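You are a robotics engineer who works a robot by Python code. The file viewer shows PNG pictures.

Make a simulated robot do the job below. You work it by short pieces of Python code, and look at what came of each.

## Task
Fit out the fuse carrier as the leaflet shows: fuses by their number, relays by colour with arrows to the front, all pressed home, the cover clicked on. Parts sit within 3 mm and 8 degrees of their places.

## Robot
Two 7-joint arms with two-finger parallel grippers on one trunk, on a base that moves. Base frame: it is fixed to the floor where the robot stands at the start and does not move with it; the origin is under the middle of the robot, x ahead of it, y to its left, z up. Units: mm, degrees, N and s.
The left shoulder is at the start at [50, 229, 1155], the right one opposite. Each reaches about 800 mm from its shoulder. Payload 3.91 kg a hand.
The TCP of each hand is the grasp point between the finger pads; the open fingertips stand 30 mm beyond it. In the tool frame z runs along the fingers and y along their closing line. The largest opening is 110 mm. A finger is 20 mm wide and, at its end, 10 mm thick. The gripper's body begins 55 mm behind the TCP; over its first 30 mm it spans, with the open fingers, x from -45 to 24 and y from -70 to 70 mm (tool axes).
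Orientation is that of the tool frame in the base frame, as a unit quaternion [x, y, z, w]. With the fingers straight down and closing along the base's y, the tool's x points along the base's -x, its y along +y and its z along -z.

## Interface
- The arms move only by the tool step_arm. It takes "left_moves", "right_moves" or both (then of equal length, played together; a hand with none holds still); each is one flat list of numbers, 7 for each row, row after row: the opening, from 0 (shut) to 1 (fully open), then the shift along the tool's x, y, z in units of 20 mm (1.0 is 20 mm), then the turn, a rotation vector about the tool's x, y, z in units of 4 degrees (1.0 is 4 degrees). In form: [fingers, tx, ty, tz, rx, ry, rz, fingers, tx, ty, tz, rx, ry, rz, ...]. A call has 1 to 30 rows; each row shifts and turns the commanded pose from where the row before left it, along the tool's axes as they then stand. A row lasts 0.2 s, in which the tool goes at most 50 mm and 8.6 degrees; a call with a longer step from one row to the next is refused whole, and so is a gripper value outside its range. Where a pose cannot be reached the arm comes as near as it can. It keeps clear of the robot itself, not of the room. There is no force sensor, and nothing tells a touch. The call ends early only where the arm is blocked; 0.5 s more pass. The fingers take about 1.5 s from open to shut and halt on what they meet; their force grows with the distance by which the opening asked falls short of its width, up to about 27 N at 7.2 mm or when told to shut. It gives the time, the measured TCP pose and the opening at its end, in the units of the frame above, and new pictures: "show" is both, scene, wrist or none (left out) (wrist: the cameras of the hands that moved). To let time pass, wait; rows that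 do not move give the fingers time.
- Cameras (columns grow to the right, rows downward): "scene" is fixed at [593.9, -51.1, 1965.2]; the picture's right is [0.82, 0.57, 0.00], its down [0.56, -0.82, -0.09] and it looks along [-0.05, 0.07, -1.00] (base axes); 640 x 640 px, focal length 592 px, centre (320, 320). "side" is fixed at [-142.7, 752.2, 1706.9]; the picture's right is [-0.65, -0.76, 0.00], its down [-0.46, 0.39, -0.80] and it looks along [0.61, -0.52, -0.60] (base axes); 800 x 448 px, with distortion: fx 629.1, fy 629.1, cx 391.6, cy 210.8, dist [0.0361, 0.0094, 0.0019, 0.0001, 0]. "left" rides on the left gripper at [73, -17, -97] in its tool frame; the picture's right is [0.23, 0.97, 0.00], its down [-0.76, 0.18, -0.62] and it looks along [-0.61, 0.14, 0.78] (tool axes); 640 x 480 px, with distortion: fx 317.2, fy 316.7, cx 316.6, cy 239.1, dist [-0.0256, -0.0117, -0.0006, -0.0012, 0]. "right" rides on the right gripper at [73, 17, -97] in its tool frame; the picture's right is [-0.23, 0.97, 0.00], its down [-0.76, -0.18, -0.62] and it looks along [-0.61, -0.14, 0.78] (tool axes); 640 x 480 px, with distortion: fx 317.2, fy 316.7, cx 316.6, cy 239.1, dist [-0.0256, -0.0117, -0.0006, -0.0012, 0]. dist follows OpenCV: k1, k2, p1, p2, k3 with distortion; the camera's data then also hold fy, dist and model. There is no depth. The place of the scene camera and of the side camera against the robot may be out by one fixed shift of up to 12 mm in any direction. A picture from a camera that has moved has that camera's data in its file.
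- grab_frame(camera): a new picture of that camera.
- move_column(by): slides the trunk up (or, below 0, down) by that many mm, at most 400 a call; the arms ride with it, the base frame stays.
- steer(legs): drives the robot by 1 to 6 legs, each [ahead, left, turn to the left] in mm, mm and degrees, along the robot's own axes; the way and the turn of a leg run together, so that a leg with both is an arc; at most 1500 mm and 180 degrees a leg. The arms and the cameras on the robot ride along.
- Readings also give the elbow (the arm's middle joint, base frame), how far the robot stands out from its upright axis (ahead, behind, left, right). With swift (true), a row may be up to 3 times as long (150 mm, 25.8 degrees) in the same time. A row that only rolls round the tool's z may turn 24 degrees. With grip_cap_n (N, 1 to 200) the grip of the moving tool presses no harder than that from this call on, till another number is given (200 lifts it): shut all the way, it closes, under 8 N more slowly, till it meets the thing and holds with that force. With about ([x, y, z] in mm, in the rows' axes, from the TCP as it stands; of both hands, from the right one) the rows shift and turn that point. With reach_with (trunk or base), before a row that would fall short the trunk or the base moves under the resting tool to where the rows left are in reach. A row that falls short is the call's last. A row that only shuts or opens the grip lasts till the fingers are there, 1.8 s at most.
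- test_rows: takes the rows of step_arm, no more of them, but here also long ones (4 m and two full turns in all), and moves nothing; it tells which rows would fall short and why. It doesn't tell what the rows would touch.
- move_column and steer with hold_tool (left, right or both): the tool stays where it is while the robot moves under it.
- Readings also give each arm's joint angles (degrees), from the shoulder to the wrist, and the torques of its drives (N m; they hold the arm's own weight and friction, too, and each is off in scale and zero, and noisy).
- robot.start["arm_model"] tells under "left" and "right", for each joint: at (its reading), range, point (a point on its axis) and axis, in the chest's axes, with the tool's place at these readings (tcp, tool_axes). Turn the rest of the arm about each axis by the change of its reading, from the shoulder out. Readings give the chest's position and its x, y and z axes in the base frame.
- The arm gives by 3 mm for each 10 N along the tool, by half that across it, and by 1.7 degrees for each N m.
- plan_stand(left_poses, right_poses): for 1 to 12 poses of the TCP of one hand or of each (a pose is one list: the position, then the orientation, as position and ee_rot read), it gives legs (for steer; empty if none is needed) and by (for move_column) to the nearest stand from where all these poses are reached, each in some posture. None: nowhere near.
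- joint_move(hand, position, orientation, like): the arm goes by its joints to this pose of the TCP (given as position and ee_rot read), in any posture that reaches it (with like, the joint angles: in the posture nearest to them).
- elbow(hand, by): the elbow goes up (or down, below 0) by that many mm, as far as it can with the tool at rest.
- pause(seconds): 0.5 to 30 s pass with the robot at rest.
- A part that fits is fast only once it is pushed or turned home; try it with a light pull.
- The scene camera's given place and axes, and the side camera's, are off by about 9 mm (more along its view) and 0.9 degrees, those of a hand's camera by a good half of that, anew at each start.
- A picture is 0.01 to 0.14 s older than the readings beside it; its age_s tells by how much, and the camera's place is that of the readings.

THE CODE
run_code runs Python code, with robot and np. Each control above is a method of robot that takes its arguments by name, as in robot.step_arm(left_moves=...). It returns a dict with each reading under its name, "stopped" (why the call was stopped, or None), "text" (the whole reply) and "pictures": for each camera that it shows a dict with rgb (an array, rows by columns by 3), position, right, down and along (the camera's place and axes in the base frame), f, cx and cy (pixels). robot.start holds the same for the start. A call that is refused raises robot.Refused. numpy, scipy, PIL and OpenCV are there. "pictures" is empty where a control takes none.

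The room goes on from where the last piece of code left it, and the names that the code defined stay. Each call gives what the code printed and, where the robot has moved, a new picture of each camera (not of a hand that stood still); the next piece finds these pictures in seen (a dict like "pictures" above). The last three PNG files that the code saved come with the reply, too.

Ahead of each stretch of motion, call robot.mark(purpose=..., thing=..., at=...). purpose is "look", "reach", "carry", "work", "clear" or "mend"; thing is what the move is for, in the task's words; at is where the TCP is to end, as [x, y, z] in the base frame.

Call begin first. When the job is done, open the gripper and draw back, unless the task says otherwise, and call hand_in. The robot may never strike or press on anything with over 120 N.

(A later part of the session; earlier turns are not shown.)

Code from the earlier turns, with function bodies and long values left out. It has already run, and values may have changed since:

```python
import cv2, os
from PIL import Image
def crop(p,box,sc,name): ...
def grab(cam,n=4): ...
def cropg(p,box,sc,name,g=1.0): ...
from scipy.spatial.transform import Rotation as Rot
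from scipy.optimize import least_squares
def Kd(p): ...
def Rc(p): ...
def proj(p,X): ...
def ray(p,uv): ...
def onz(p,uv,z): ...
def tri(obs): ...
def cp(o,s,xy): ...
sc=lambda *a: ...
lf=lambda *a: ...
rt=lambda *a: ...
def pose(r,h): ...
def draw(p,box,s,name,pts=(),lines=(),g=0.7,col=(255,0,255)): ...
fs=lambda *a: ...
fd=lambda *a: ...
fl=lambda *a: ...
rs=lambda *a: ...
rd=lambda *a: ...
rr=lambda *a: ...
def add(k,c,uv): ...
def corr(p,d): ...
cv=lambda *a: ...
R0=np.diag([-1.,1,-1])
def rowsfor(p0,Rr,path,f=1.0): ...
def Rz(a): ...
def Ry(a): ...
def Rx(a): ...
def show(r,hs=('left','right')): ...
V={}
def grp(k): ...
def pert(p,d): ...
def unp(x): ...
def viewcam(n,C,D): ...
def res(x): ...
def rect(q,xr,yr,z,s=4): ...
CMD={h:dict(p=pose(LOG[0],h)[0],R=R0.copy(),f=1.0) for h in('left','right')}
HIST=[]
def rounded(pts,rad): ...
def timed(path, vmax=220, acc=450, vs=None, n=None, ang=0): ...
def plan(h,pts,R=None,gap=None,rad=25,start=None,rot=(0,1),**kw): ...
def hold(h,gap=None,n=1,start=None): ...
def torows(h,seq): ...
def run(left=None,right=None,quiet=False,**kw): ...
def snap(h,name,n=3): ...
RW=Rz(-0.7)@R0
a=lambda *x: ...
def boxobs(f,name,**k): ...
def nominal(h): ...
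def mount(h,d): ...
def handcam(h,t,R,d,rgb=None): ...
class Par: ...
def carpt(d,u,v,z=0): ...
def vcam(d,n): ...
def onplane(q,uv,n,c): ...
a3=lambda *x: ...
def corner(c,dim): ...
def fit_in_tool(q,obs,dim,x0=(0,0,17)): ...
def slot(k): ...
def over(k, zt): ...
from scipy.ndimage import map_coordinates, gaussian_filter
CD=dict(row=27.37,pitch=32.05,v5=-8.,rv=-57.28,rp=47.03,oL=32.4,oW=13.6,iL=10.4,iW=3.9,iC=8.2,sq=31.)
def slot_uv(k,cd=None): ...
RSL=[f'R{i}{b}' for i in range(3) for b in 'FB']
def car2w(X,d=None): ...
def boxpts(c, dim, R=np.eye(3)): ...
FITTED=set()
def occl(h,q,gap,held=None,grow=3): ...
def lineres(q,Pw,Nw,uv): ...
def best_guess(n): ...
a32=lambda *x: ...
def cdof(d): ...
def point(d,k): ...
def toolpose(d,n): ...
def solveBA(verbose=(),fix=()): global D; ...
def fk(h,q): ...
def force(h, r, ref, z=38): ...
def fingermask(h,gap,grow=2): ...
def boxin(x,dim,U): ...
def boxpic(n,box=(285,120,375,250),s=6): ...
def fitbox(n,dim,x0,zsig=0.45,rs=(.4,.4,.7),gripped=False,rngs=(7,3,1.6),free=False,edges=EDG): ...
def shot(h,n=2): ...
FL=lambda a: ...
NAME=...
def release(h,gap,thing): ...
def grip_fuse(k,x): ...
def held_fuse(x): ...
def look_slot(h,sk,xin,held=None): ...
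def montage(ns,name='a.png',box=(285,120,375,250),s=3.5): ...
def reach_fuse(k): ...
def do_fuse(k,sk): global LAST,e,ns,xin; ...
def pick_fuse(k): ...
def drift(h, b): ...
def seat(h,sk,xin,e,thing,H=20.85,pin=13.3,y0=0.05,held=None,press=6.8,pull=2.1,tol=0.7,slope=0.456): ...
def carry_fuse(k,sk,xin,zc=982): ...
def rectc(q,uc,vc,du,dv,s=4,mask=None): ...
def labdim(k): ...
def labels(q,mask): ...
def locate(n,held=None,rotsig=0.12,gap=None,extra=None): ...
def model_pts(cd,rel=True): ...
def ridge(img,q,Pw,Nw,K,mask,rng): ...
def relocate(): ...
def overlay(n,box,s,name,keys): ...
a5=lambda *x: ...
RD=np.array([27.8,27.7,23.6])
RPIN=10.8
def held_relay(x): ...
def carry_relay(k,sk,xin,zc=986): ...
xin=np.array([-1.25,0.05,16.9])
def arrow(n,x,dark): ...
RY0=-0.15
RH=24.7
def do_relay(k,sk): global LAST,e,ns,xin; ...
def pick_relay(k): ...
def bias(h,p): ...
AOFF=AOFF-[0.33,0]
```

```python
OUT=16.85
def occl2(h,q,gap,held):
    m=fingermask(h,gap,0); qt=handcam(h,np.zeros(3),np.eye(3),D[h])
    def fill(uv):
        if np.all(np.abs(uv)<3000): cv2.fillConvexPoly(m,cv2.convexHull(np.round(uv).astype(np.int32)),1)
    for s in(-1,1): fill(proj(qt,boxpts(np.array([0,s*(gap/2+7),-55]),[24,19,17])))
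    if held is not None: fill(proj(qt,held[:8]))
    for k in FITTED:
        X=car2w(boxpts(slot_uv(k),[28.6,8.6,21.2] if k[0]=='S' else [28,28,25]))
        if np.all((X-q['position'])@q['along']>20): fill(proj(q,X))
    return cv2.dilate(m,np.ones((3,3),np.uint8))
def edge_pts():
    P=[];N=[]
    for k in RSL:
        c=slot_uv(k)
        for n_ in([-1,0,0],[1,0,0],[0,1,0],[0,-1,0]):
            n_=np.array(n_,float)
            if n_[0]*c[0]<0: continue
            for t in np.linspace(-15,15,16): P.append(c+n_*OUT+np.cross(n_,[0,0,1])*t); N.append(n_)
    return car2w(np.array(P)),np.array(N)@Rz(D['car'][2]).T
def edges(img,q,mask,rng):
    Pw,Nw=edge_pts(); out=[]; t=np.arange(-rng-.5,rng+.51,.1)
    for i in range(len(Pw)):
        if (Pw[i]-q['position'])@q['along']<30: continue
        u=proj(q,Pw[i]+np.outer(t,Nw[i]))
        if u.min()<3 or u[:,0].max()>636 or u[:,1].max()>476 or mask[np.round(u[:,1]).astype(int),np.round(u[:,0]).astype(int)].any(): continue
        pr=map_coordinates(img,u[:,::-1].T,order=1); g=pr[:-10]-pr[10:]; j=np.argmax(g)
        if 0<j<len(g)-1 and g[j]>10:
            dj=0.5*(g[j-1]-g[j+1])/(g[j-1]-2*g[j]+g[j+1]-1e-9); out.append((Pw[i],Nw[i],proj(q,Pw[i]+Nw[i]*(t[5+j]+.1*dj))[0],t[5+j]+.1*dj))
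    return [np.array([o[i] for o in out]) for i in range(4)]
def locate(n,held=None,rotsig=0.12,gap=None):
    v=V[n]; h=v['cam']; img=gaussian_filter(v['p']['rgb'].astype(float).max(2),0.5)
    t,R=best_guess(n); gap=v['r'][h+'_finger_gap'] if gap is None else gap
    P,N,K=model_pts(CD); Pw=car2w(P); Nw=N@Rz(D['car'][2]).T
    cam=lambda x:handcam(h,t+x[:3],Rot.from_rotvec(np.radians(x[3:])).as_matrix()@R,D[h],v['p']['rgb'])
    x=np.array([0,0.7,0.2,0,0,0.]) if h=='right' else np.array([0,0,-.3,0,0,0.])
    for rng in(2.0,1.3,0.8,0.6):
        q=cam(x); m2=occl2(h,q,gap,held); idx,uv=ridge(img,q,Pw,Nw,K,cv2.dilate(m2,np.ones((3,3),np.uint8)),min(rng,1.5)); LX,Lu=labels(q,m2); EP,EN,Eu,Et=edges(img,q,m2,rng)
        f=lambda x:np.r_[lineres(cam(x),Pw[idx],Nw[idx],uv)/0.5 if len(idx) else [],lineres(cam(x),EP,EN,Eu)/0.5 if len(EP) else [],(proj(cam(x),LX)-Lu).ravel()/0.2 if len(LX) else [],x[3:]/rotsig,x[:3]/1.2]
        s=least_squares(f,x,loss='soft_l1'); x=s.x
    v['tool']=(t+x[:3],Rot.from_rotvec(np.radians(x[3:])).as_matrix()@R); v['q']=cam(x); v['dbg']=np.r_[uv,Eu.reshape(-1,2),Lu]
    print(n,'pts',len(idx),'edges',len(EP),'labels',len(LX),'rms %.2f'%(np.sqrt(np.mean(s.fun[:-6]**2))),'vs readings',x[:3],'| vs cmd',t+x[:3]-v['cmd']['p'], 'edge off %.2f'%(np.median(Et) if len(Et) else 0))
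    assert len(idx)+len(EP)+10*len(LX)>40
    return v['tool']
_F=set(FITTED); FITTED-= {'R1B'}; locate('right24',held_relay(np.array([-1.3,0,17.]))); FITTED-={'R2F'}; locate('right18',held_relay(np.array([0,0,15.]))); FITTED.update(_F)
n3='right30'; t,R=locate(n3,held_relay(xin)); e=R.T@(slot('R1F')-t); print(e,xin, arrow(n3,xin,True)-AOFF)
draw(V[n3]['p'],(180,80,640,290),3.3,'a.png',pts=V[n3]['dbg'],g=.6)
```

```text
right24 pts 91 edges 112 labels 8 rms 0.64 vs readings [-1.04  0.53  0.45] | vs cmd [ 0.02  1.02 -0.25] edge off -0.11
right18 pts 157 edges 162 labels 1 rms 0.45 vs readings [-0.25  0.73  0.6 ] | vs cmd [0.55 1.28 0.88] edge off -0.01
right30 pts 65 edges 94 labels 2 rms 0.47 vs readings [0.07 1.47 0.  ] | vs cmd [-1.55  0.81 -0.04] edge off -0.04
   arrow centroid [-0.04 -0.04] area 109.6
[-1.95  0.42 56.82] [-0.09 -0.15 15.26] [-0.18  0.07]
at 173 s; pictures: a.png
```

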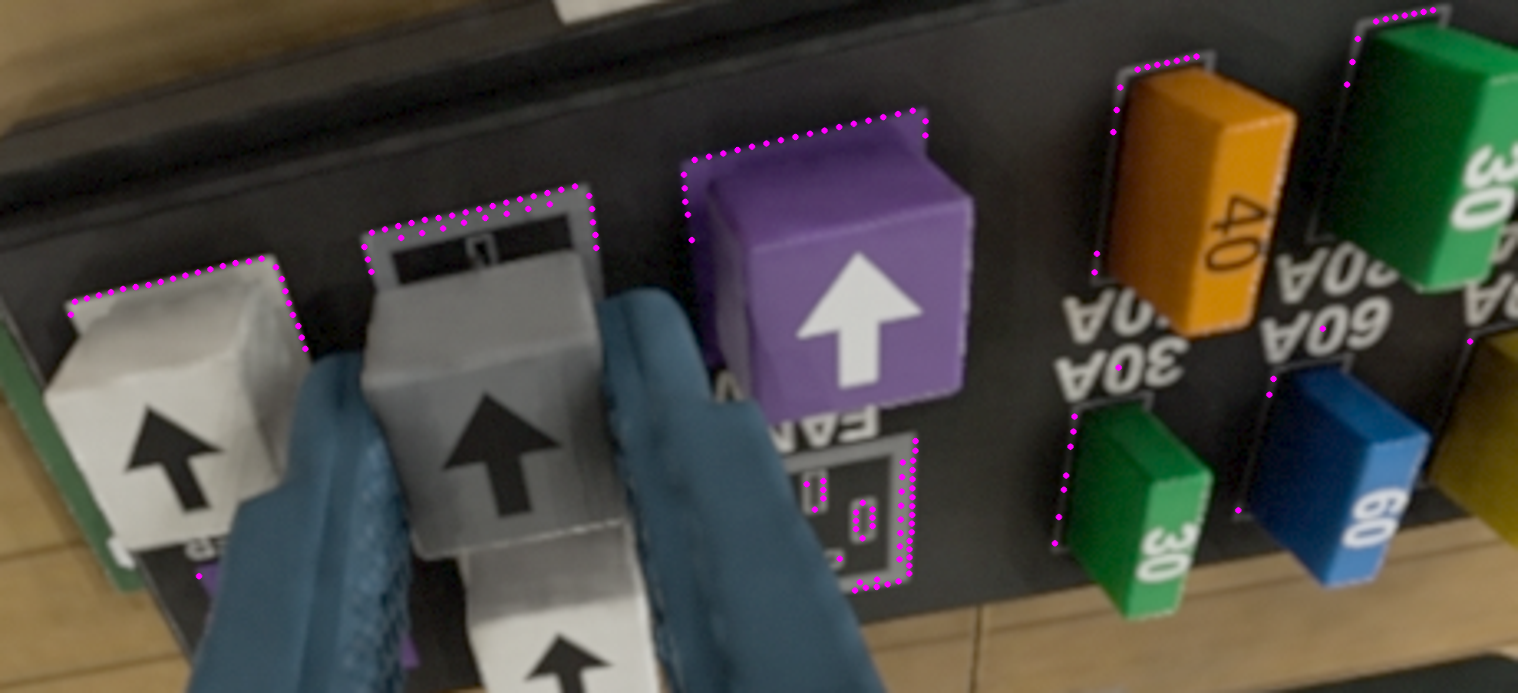

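```python
ns,ok=seat('right','R1F',xin,e,NAME['r01'],H=RH,pin=RPIN,y0=RY0,held=held_relay(xin),slope=0.44,press=7.3); print(ok)
montage(ns,box=(275,125,385,255),s=3.4)
```

```text
t=173.5 n=2 right cmd [518.97 -95.15 946.22] err [-1.07  1.15 -0.72] rot [0.   0.   0.13] gap 26.6 T [10.29, 2.0, 6.29, 0.46, -0.21, -0.39, 0.0] 
right31 pts 70 edges 94 labels 0 rms 0.39 vs readings [0.75 0.42 0.83] | vs cmd [ 0.3   1.24 -0.03] edge off -0.03
   slot in tool [ 1.14 -0.38 52.97] yaw [0.05 0.12 0.09]
t=174.6 n=3 right cmd [517.72 -95.36 939.02] err [ 0.78 -0.14  1.48] rot [0.23 0.46 0.13] gap 26.6 T [10.03, 2.04, 5.73, -0.53, -0.89, -0.29, 0.0] 
right32 pts 56 edges 89 labels 0 rms 0.47 vs readings [-0.47  1.03  0.75] | vs cmd [-0.34  1.1   2.08] edge off -0.03
   slot in tool [-0.95 -0.12 47.86] yaw [0.2  0.39 0.16]
   F [ 2.91 -0.17 -3.69]
t=175.4 n=3 right cmd [517.72 -95.36 925.92] err [-0.62  0.96  7.88] rot [0.   0.   0.01] gap 26.6 T [5.39, 1.6, 2.61, -0.83, -0.87, -1.24, 0.01] 
right33 pts 52 edges 71 labels 1 rms 0.47 vs readings [0.29 0.83 0.57] | vs cmd [-0.72  1.43  7.95] edge off -0.06
   slot in tool [-1.02 -0.24 40.64] yaw [-0.07  0.02  0.1 ]
   pressed F [  2.65   3.88 -19.  ] depth left 0.68, along the sight line -1.42
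t=176.1 n=2 right cmd [517.72 -95.36 936.  ] err [-0.42  0.86 -2.2 ] rot [0.   0.23 0.01] gap 26.6 T [12.09, 2.28, 7.84, -0.16, -0.45, -0.14, -0.01] 
right34 pts 47 edges 73 labels 1 rms 0.48 vs readings [-0.01  0.31  0.47] | vs cmd [-0.55  1.36 -2.08] edge off -0.05
   slot in tool [-1.   -0.22 40.69] yaw [-0.01  0.23  0.12]
   pulled F [ 1.35 -1.04  5.44] rise 0.05
True
at 176 s; pictures: scene, right, side, a.png
```

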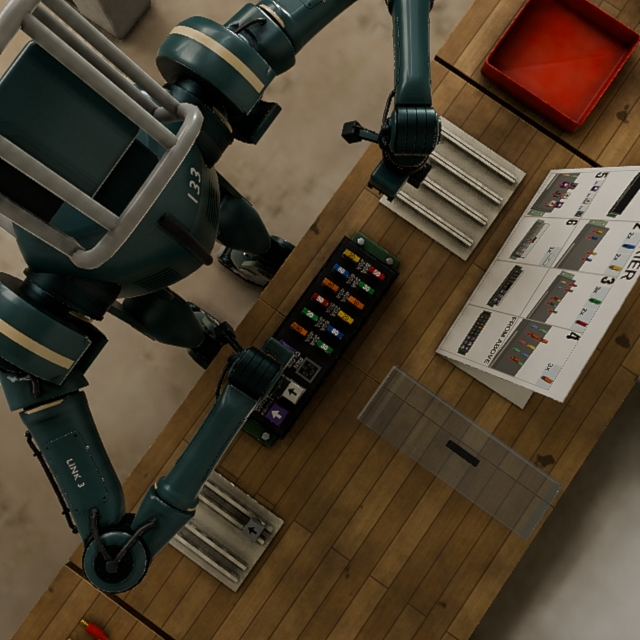

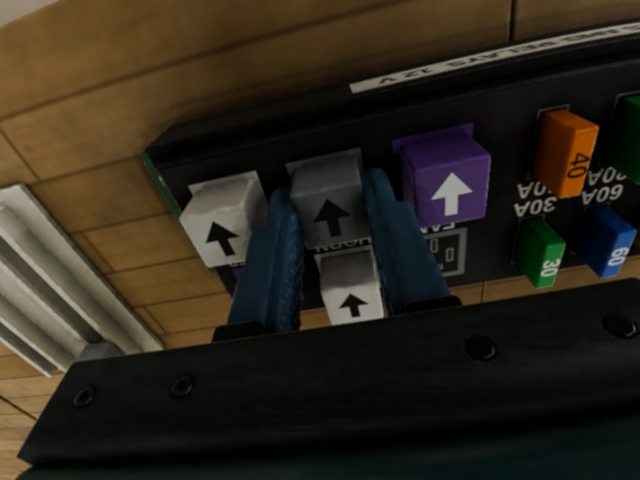

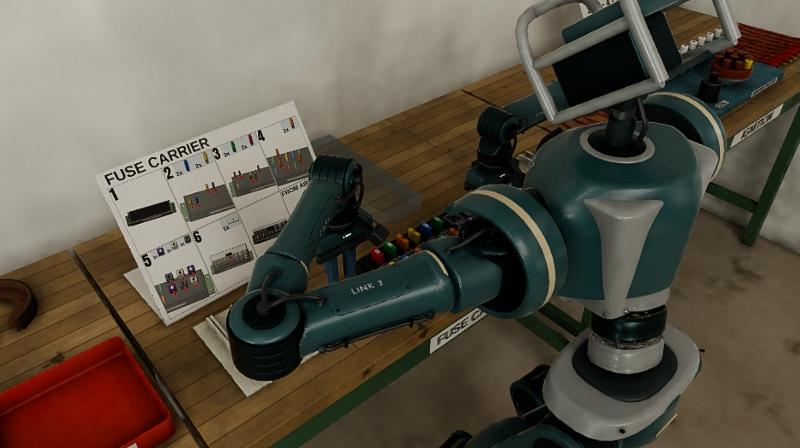

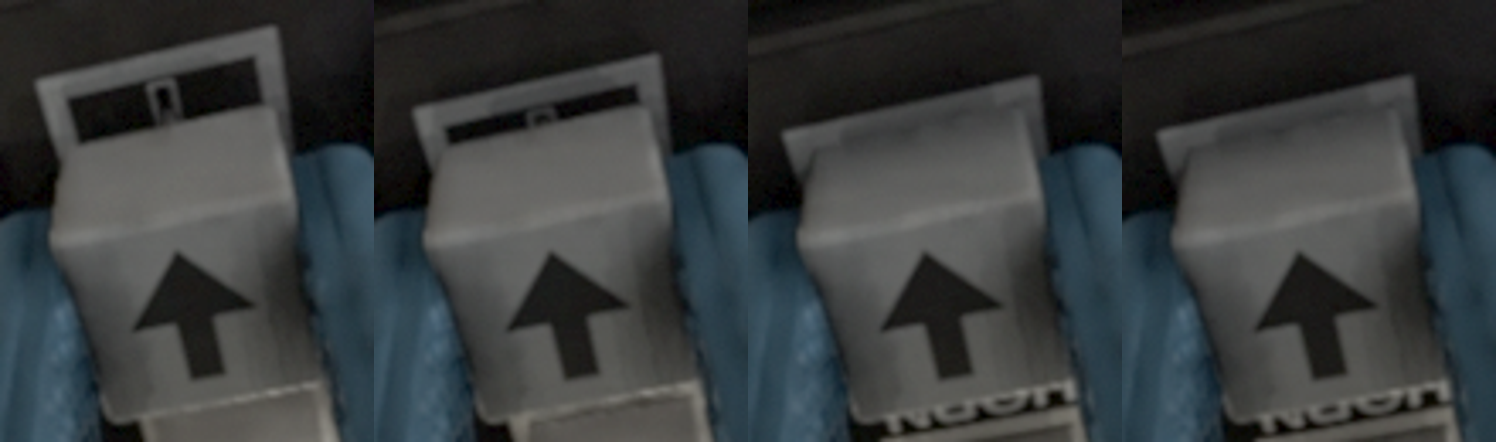

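```python
AOFF=AOFF+[0.4,0]
def bias(h,p): return np.array([-0.2,0.3,-1.3]) if p[1]<-250 else np.array([0.0,1.3,-0.4])
do_relay('r02','R0B')
```

```text
t=179.5 n=12 right cmd [ 652.29 -333.56  900.9 ] err [ 1.01  0.76 -3.2 ] rot [0.23 0.11 0.13] gap 41.0 T [10.63, 3.5, 7.01, 0.8, -0.18, -0.36, 0.08] 
right35 box [ 0.88 -1.21 15.23 -0.08  0.01 -0.39]  n 58 rms 0.43
expected [ 0.68 -1.01 14.77] actual-cmd [ 0.7   1.45 -2.56]
   arrow centroid [ 1.34 -1.51] area 111.6
   by arrow [ 0.81 -1.4 ] 15.052279325193062
t=180.5 n=1 right cmd [ 652.29 -333.56  900.9 ] err [ 0.91  0.26 -3.1 ] rot [ 0.11 -0.    0.01] gap 26.9 T [10.9, 1.83, 7.09, 1.05, 0.13, -0.44, 0.04] 
right36 box [ 0.92  0.09 15.06  0.04 -0.05  0.14]  n 36 rms 0.39
   arrow centroid [ 1.21 -0.07] area 110.8
   by arrow [0.67 0.05]
t=183.4 n=13 right cmd [573.35 -49.07 949.68] err [ 1.55  0.77 -0.78] rot [0.23 0.11 0.13] gap 0.0 T [11.97, 1.84, 7.0, 0.32, -0.15, -0.39, -0.01] 
right37 pts 16 edges 97 labels 10 rms 0.66 vs readings [-0.34  1.    0.66] | vs cmd [ 0.85  1.73 -0.72] edge off -0.05
   slot in tool [ 1.4  -0.71 55.74] yaw [0.12 0.12 0.05]
   arrow centroid [-0.06  0.53] area 127.1
   at the socket [-0.6   0.65]
SLIPPED -1.2662319141097487
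t=184.3 n=3 right cmd [572.51 -49.55 937.91] err [1.29 1.05 0.69] rot [ 0.23 -0.    0.13] gap 0.0 T [11.69, 1.75, 6.79, 0.85, -0.19, -0.41, 0.01] 
right38 pts 10 edges 96 labels 8 rms 0.73 vs readings [-0.03  0.67  0.78] | vs cmd [0.64 1.47 1.08] edge off -0.06
   slot in tool [ 0.4   0.04 45.77] yaw [0.14 0.1  0.07]
   F [-0.15  0.14 -0.63]
t=185.1 n=3 right cmd [572.51 -49.55 924.7 ] err [ 1.19 -0.45  0.1 ] rot [ 0.23 -0.    0.13] gap 0.0 T [10.53, 1.7, 5.85, 1.09, -0.11, -0.43, 0.04] 
right39 pts 8 edges 86 labels 7 rms 0.79 vs readings [-0.07  0.59  0.73] | vs cmd [0.46 1.21 0.71] edge off -0.07
   slot in tool [ 0.27  0.35 32.19] yaw [0.13 0.06 0.04]
   pressed F [-0.64  0.3  -3.6 ] depth left -5.99, along the sight line -6.32
t=185.8 n=2 right cmd [572.51 -49.55 928.11] err [ 0.59  0.45 -0.41] rot [ 0.23 -0.    0.13] gap 0.0 T [12.59, 1.78, 6.91, 0.86, -0.05, -0.26, 0.03] 
right40 pts 9 edges 101 labels 8 rms 0.75 vs readings [ 0.45  0.69 -0.15] | vs cmd [ 0.47  1.29 -0.73] edge off -0.06
   slot in tool [ 0.24  0.28 34.16] yaw [0.09 0.11 0.07]
   pulled F [-0.67 -0.57  1.28] rise 1.97
FAILED
at 186 s; pictures: scene, right, side, r02.png
```

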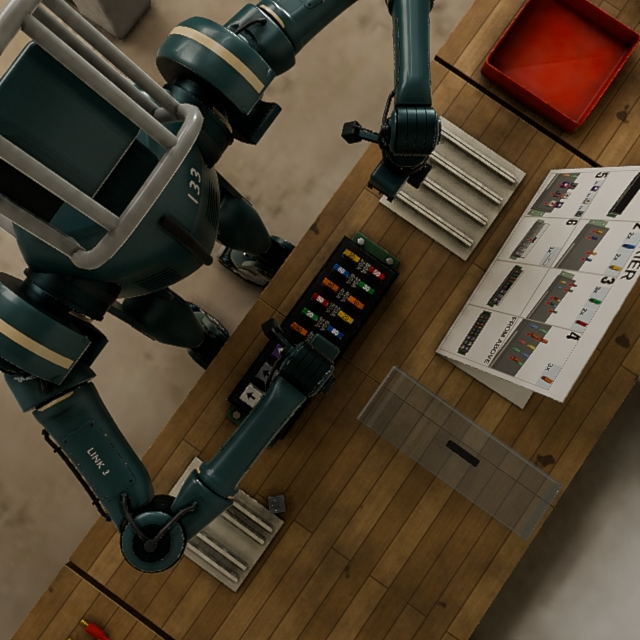

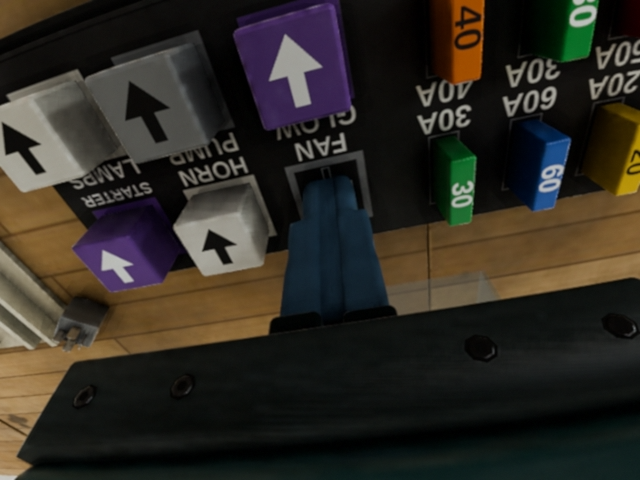

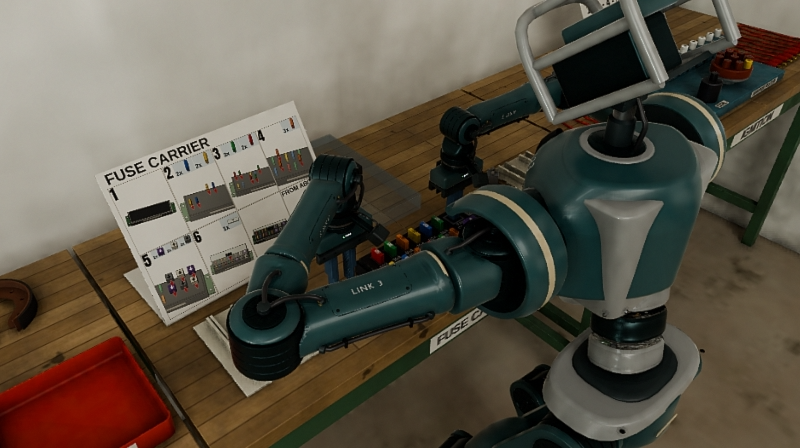

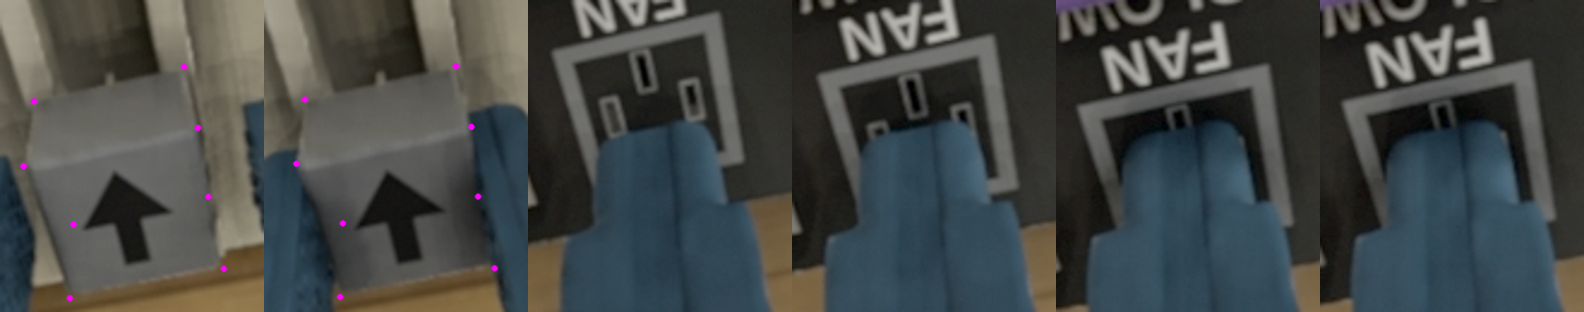

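```python
Ps=grab('scene',5); Pd=grab('side',4); nq=shot('right',5); locate(nq)
draw(Ps,(255,480,300,525),20,'a.png',g=.7)
draw(V[nq]['p'],(35,280,135,370),10,'b.png',g=.7)
ims=[draw(V[k]['p'],(20,250,160,380),5,None,g=.7) for k in('right37','right39')]
Image.fromarray(np.hstack(ims)).save('c.png')
for hh in HIST[-6:-3]: print(hh['r']['text'][:300],'\n')
```

```text
right41 pts 15 edges 111 labels 8 rms 0.76 vs readings [ 0.43  0.66 -0.13] | vs cmd [ 0.45  1.26 -0.71] edge off -0.07
clock: 179.5
left_position: [509.4, 292.6, 992.9]
left_ee_rot: [0.006, 1.0, 0.001, 0.001]
left_finger_gap: 21.8
left_joint angles: [91.8, 79.1, -84.7, 134.7, -84.8, 94.8, -124.7]
left_joint torques: [7.53, -0.98, 4.71, -0.55, -0.02, 0.0, -0.15]
left_elbow: [328.1, 526.3, 1157.5]
right_position: [653 

clock: 180.5
left_position: [509.4, 292.5, 992.9]
left_ee_rot: [0.006, 1.0, 0.001, 0.001]
left_finger_gap: 21.8
left_joint angles: [91.8, 79.1, -84.7, 134.7, -84.8, 94.8, -124.7]
left_joint torques: [7.63, -0.53, 4.58, -0.54, -0.02, -0.01, -0.12]
left_elbow: [328.1, 526.3, 1157.5]
right_position: [6 

clock: 183.4
left_position: [509.5, 292.6, 992.8]
left_ee_rot: [0.006, 1.0, 0.0, 0.001]
left_finger_gap: 21.8
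left_joint angles: [91.7, 79.1, -84.8, 134.7, -85.0, 94.7, -124.7]
left_joint torques: [7.6, -0.08, 4.71, -0.43, 0.01, -0.01, -0.14]
left_elbow: [327.5, 527.5, 1156.2]
right_position: [574.9
at 186 s; pictures: a.png, b.png, c.png
```

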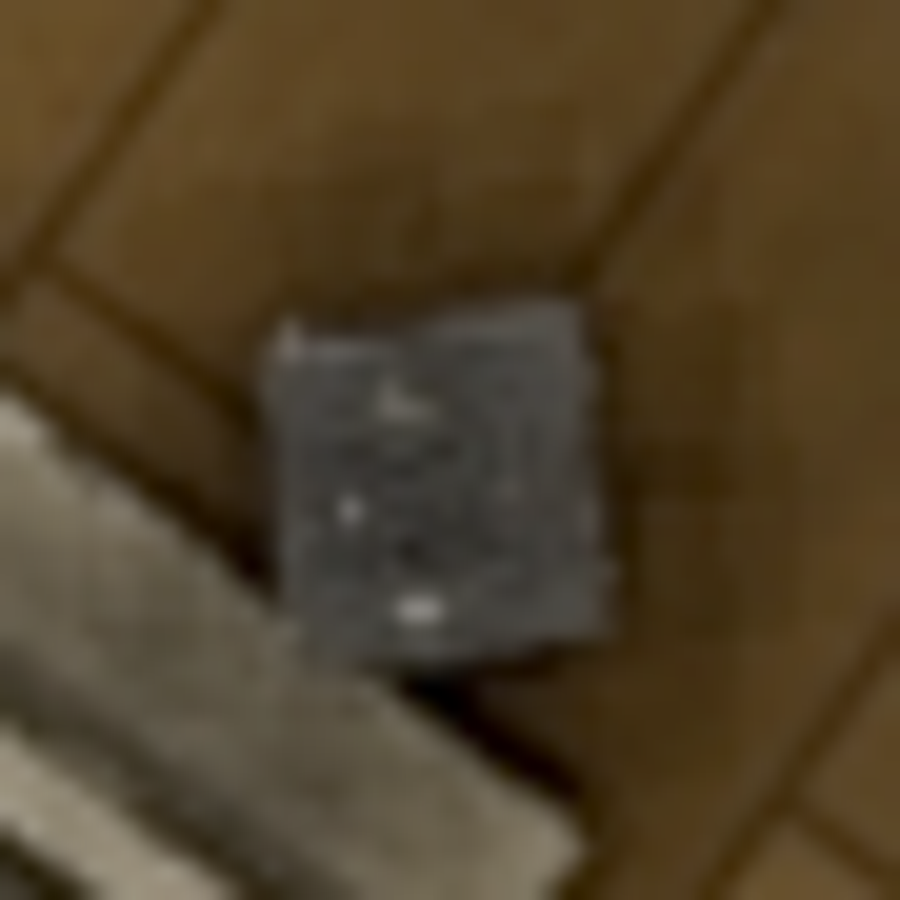

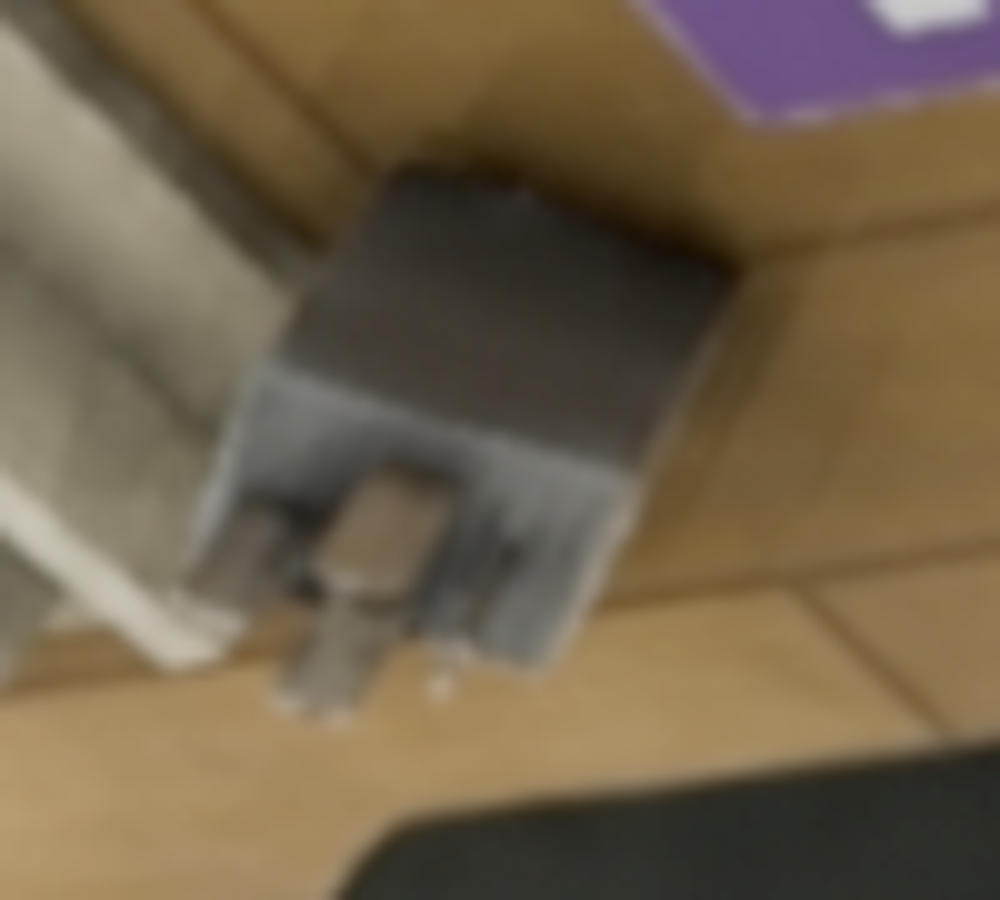

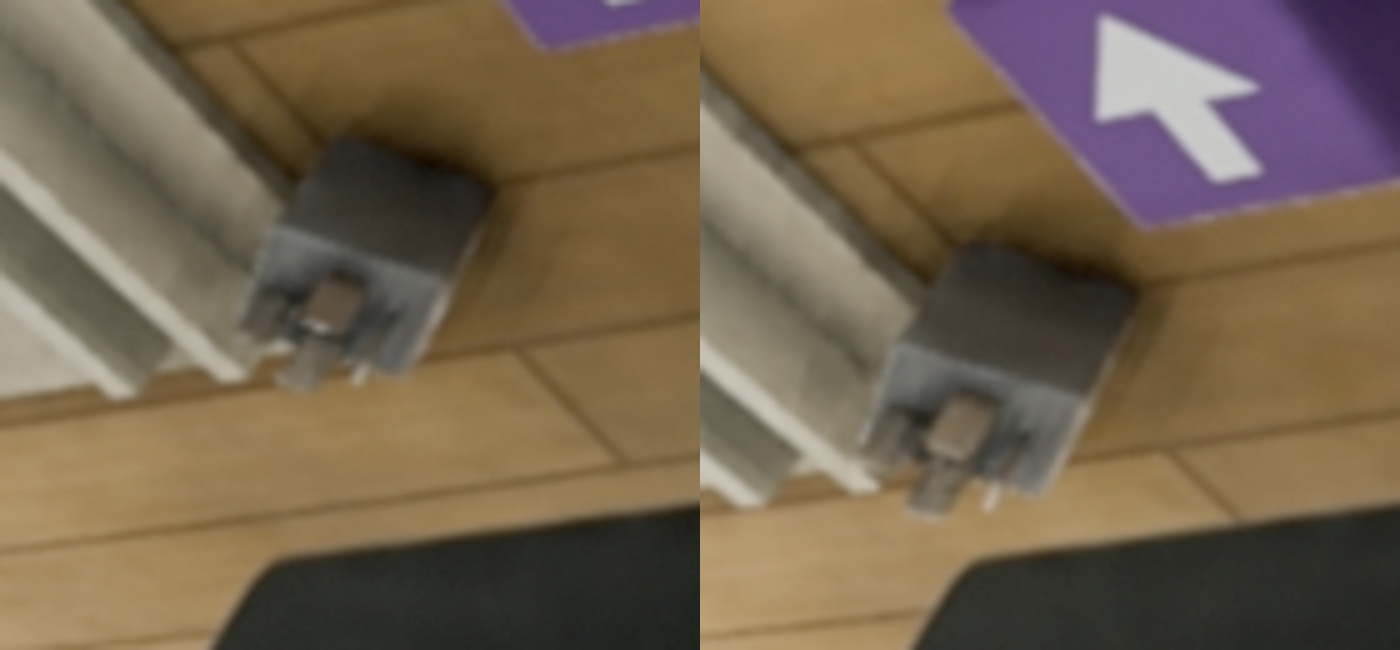

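```python
qs=corr(Ps,D['scene']); q=V[nq]['q']
a6=lambda *x:cp((35,280),10,x); s6=lambda *x:cp((255,480),20,x)
print(onz(q,[a6(265,362),a6(636,478),a6(540,672),a6(185,560)],860.5)); print(onz(q,[a6(398,165),a6(745,268)],836))
print(onz(qs,[s6(272,365),s6(583,335),s6(612,630),s6(303,668)],860.5))
print('scene check',proj(qs,[point(D,'uFL'),point(D,'uNL')]),V['scene0']['obs']['uFL'],s6(585,850))
def relpts(x):
    Rr=Rz(x[3]); c=x[:3]   # c: centre of the pin face
    return [c+Rr@np.array(p) for p in([-13.7,-13.7,0],[-13.7,13.7,0],[13.7,13.7,0],[13.7,-13.7,0],[-13.7,-13.7,-24.2],[-13.7,13.7,-24.2])]
def f(x):
    P=relpts(x)
    return np.r_[(proj(q,[P[i] for i in(0,1,2,4,5)])-[a6(265,362),a6(636,478),a6(540,672),a6(398,165),a6(745,268)]).ravel()/.6,(proj(qs,P[:4])-[s6(272,365),s6(583,335),s6(612,630),s6(303,668)]).ravel()/.6]
for a0 in(-45,-40):
    s=least_squares(f,[655,-283,860,a0]); print(s.x,np.round(s.fun,1))
```

```text
[[ 645.66 -279.5   860.5 ]
 [ 665.24 -259.43  860.5 ]
 [ 686.98 -286.17  860.5 ]
 [ 666.23 -306.01  860.5 ]]
[[ 648.24 -285.94  836.  ]
 [ 666.93 -264.53  836.  ]]
[[ 644.19 -276.34  860.5 ]
 [ 665.61 -258.37  860.5 ]
 [ 682.53 -278.    860.5 ]
 [ 661.7  -296.39  860.5 ]]
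scene check [[283.92 521.6 ]
 [195.25 456.6 ]] [283.93 521.64] [283.75 522.  ]
[ 662.56 -277.44  864.12  -48.05] [-3.   1.9 -3.8  3.7  2.1 -1.4  4.3 -3.8  2.8 -0.2 -1.   0.2 -1.6 -0.6 -0.9  0.8 -0.6  1. ]
[ 662.56 -277.44  864.12  -48.05] [-3.   1.9 -3.8  3.7  2.1 -1.4  4.3 -3.8  2.8 -0.2 -1.   0.2 -1.6 -0.6 -0.9  0.8 -0.6  1. ]
at 186 s; pictures: none, as the robot has not moved
```

```python
FALL=s.x.copy()
MHL=np.array([[0,-1,0],[-1,0,0],[0,0,-1.]])
Rg=Rz(FALL[3])@R0
def handover(roll=0,tilt=0,yaw=0):
    RR=Rz(yaw)@Rx(tilt)@Ry(roll)@Rx(90)@Rz(-90)@R0; return RR,RR@MHL
g=FALL[:3]+[0,0,16]
for H in ([600,-20,1040],[620,-20,1040]):
  for roll in(0,-25,25):
    RR,RL=handover(roll); H=np.array(H,float)
    pR=H-RR[:,2]*28; pL=H-RL[:,2]*28
    c=CMD['right']; pr=[[c['p'][0],c['p'][1],975],(g+[0,0,90],Rg),g,g+[0,0,100],(pR,RR),pR-RR[:,2]*50]
    a=robot.test_rows(right_moves=rowsfor(c['p'],c['R'],pr))['text']
    c=CMD['left']; pl=[(pL-RL[:,2]*50,RL),pL,pL-RL[:,2]*20,(slot('R0B')+[0,0,100],RW),slot('R0B')+[0,0,34]]
    b=robot.test_rows(left_moves=rowsfor(c['p'],c['R'],pl))['text']
    print(H,roll,'| R:',a[:200],'| L:',b[:200])
```

```text
[ 600.  -20. 1040.] 0 | R: every row is in reach | L: left hand would fall short: row 4, 5 (row 4: the arm would meet the other arm; short by 46.0 mm and 45.0 degrees; the last pose is in reach with the trunk moved by -300.0 mm; with reach_with the robot
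[ 600.  -20. 1040.] -25 | R: every row is in reach | L: left hand would fall short: row 4, 5 (row 4: the arm would meet the other arm; short by 47.0 mm and 47.0 degrees; the last pose is in reach with the trunk moved by -300.0 mm; with reach_with the robot
[ 600.  -20. 1040.] 25 | R: every row is in reach | L: left hand would fall short: row 4, 5 (row 4: the arm would meet the other arm; short by 47.0 mm and 47.0 degrees; the last pose is in reach with the trunk moved by -300.0 mm; with reach_with the robot
[ 620.  -20. 1040.] 0 | R: every row is in reach | L: left hand would fall short: row 4, 5 (row 4: the arm would meet the other arm; short by 50.0 mm and 45.0 degrees; the last pose is in reach with the trunk moved by -300.0 mm; with reach_with the robot
[ 620.  -20. 1040.] -25 | R: every row is in reach | L: left hand would fall short: row 4, 5 (row 4: the arm would meet the other arm; short by 50.0 mm and 46.0 degrees; the last pose is in reach with the trunk moved by -300.0 mm; with reach_with the robot
[ 620.  -20. 1040.] 25 | R: every row is in reach | L: left hand would fall short: row 4, 5 (row 4: the arm would meet the other arm; short by 49.0 mm and 45.0 degrees; the last pose is in reach with the trunk moved by -300.0 mm; with reach_with the robot
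at 186 s; pictures: scene, side
```

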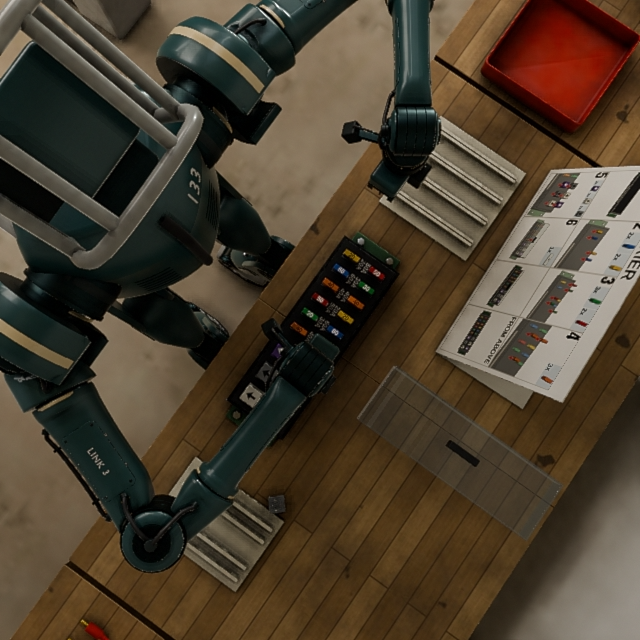

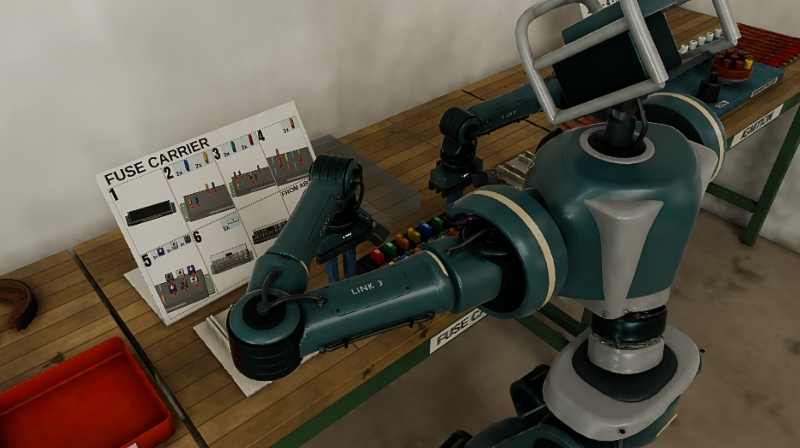

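```python
h='right'; c=CMD[h]['p']; hv=FALL[:3]+[0,0,46]-np.array([0.3,0.8,-1.5])
s_=plan(h,[[c[0],c[1],982],[hv[0],hv[1],982],hv],R=Rg,rad=[(22,45),(60,45)],vs=((20,100),(8,60)),rot=(0.2,0.92))
up=False
for w in s_:
    up=up or w['p'][2]>950
    if up: w['f']=40/110
print(robot.test_rows(right_moves=torows(h,s_))['text'])
robot.mark(purpose='mend',thing='grey relay',at=FL(FALL[:3]+[0,0,16]))
r=run(right=s_); n=shot(h,3)
t,R=best_guess(n); e=R.T@(FALL[:3]-t); print(e)
x=fitbox(n,RD,e,rs=(.7,.7,3),zsig=1.0,rngs=(9,5,3,1.6))
Image.fromarray(boxpic(n,(250,90,410,250),7)).save('a.png')
```

```text
every row is in reach
t=188.8 n=12 right cmd [ 662.26 -278.24  911.62] err [-1.56 -0.46 -2.32] rot [ 0.21 -0.09  0.  ] gap 40.1 T [11.93, 3.25, 7.06, 0.92, -0.13, -0.26, 0.0] 
[-0.34  2.29 45.06]
right42 box [ 0.2   0.84 45.38  0.51 -9.08 -1.07]  n 47 rms 0.60
at 189 s; pictures: scene, right, side, a.png
```

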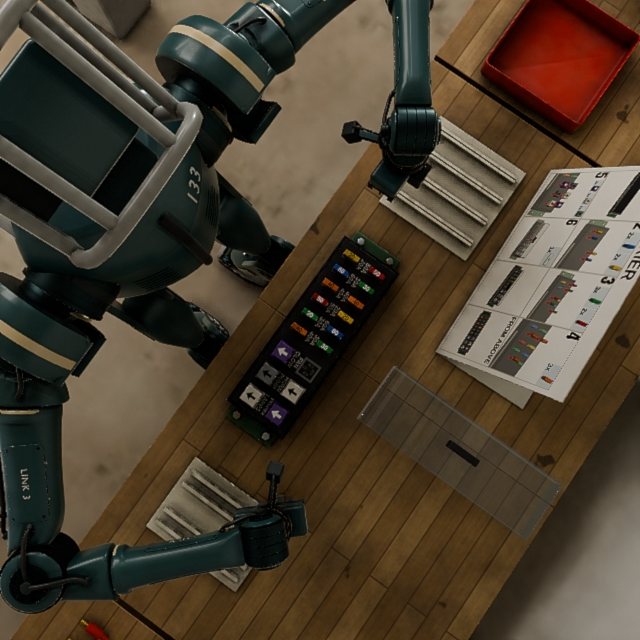

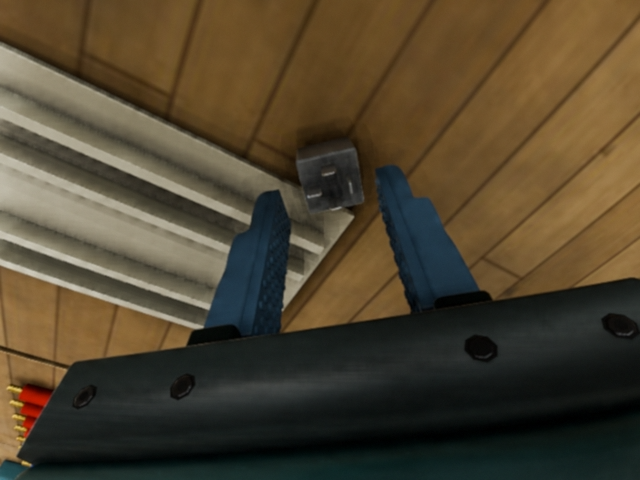

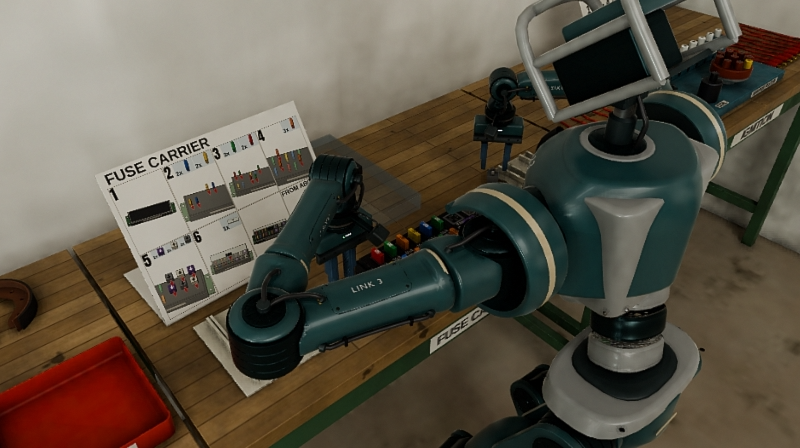

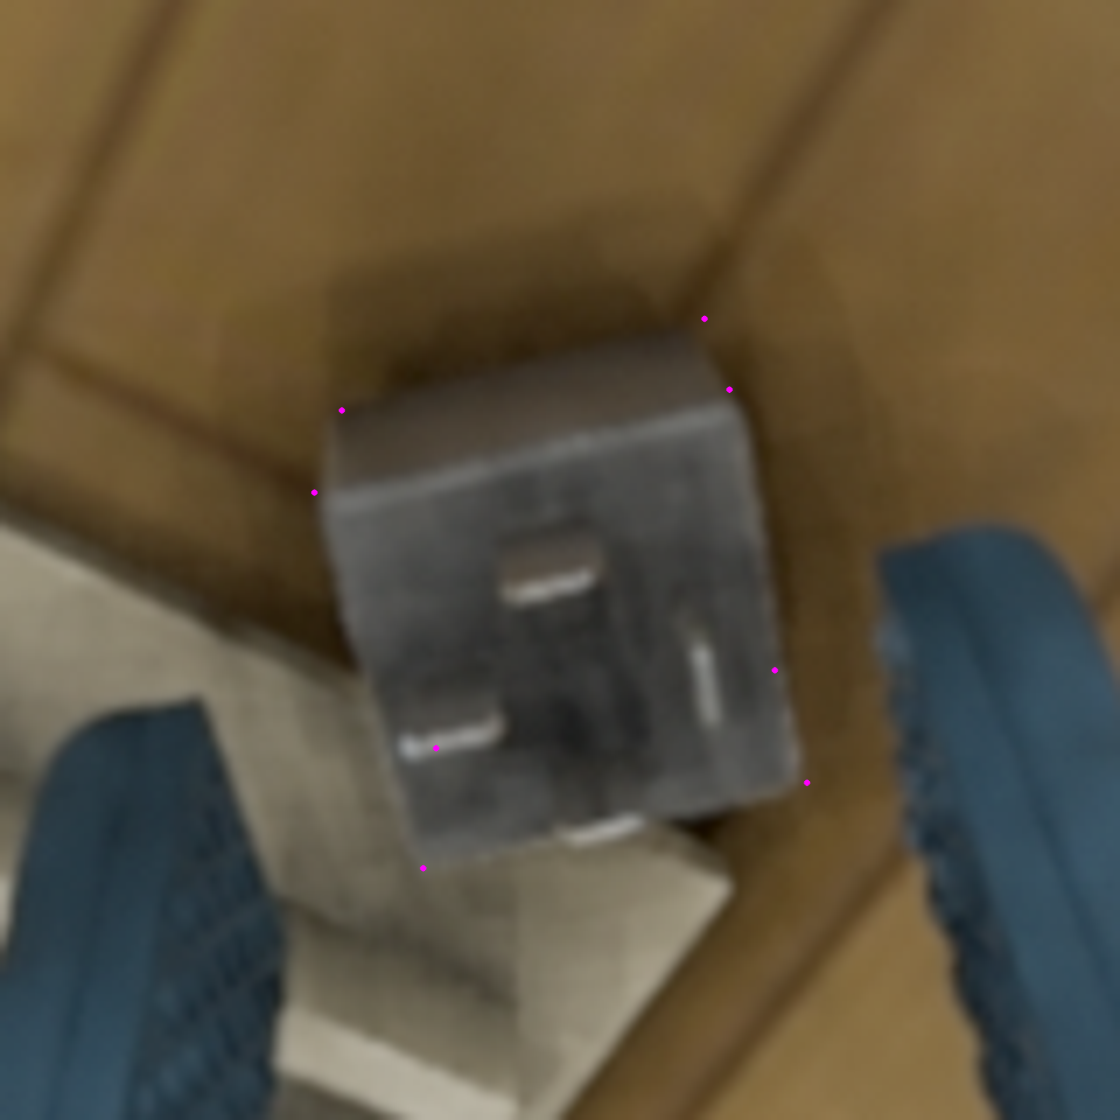

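```python
a7=lambda *x:cp((250,90),7,x)
t,R=best_guess(n); q7=handcam('right',t,R,D['right'])
w=13.5
BODY=np.array([[w,-w,0],[w,w,0],[-w,w,0],[-w,-w,0],[w,-w,24.2],[w,w,24.2]]); PINS=np.array([[8.3,0,-11],[-8.3,0,-11],[0,-8.3,-11],[0,8.3,-11]])
def f(x):
    Rr=R@Rot.from_rotvec(np.radians(x[3:6])).as_matrix(); c=t+R@x[:3]; P=c+BODY@Rr.T; Q=c+(PINS*[1,1,x[6]/11])@Rr.T
    return np.r_[(proj(q7,P)-[a7(326,503),a7(740,405),a7(803,790),a7(425,868),a7(335,415),a7(697,330)]).ravel()/.6,(proj(q7,Q)-[a7(549,585),a7(602,830),a7(452,740),a7(706,680)]).ravel()/.5,
      (proj(q,P[[0,1,2,4,5]]+x[7:10])-[a6(265,362),a6(636,478),a6(540,672),a6(398,165),a6(745,268)]).ravel()/.7,(proj(q,Q[[0,1]]+x[7:10])-[a6(355,585),a6(312,708)]).ravel()/.7,
      (proj(qs,P[:4]+x[10:13])-[s6(272,365),s6(583,335),s6(612,630),s6(303,668)]).ravel()/.6,(x[6]-11)/.7,x[7:13]/1.0]
s=least_squares(f,np.r_[0,1,45,0,0,0,11,np.zeros(6)]); x=s.x; print(x,np.round(s.fun,1),np.sqrt(np.diag(np.linalg.inv(s.jac.T@s.jac)))[:7],sep='\n')
Rr=R@Rot.from_rotvec(np.radians(x[3:6])).as_matrix(); c=t+R@x[:3]
print(c+np.array([[sx*14,sy*14,25] for sx in(1,-1) for sy in(-1,1)])@Rr.T, point(D,'uFL'),point(D,'uNL'))
```

```text
[ 0.2   0.93 44.17  2.6  -8.39  0.37 11.54  1.23  0.84 -0.32  1.57  1.25 -0.17]
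[-0.4 -0.3 -1.5  0.3 -0.8 -0.4 -0.6  0.6  0.8 -0.  -0.6  0.1  1.  -0.1  1.2 -0.3 -0.2 -0.3  1.3  0.3 -1.   0.6 -1.6  0.4 -0.   1.1  2.  -1.2  0.6  0.3  0.1
 -1.  -0.5 -0.4 -0.2 -0.2 -1.  -1.  -0.7  0.6 -0.2  0.7  0.8  1.2  0.8 -0.3  1.6  1.3 -0.2]
[0.34 0.09 0.69 0.35 0.46 0.36 0.36]
[[ 643.08 -280.29  838.86]
 [ 664.06 -261.78  837.68]
 [ 661.54 -300.95  842.92]
 [ 682.52 -282.44  841.74]] [ 693.13 -298.54  841.49] [ 492.78 -295.89  841.49]
at 189 s; pictures: none, as the robot has not moved
```

```python
h='right'; dR=Rot.from_rotvec(np.radians([2.6,-8.4,0.2])).as_matrix(); Rn=CMD[h]['R']@dR
off=CMD[h]['p']-t; g=c-Rr[:,2]*16+off
s_=plan(h,[g-Rr[:,2]*17,g],R=Rn,rad=8,vmax=45,rot=(0,0.65))
r=run(right=s_); n=shot(h,3)
x=fitbox(n,RD,np.array([0,0,16.]),rs=(1,1,2),zsig=1.0,rngs=(6,3,1.6))
im0=boxpic(n,(270,120,400,280),5)
assert np.abs(x[:2]).max()<3
r=run(right=hold(h,gap=0)); n2=shot(h,3)
x2=fitbox(n2,RD,np.r_[x[0],0,x[2]],gripped=True,rs=(1,1,2),zsig=.3,rngs=(3,1.6))
Image.fromarray(np.hstack([im0,boxpic(n2,(270,120,400,280),5)])).save('a.png')
```

```text
t=189.9 n=4 right cmd [ 661.84 -275.18  883.27] err [ 1.16  1.48 -0.87] rot [ 0.24 -0.15  0.08] gap 40.1 T [12.15, 2.77, 7.09, 1.05, -0.27, -0.29, 0.04] 
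right43 box [-0.48 -2.75 15.05  0.68  0.14 -0.84]  n 34 rms 0.47
t=190.4 n=1 right cmd [ 661.84 -275.18  883.27] err [ 1.16  1.58 -0.77] rot [ 0.2  -0.01 -0.14] gap 27.2 T [11.42, 2.58, 7.04, 0.9, -0.23, -0.23, 0.02] 
right44 box [-0.92  0.3  15.1  -0.33  0.17 -0.99]  n 19 rms 0.49
at 190 s; pictures: scene, right, side, a.png
```

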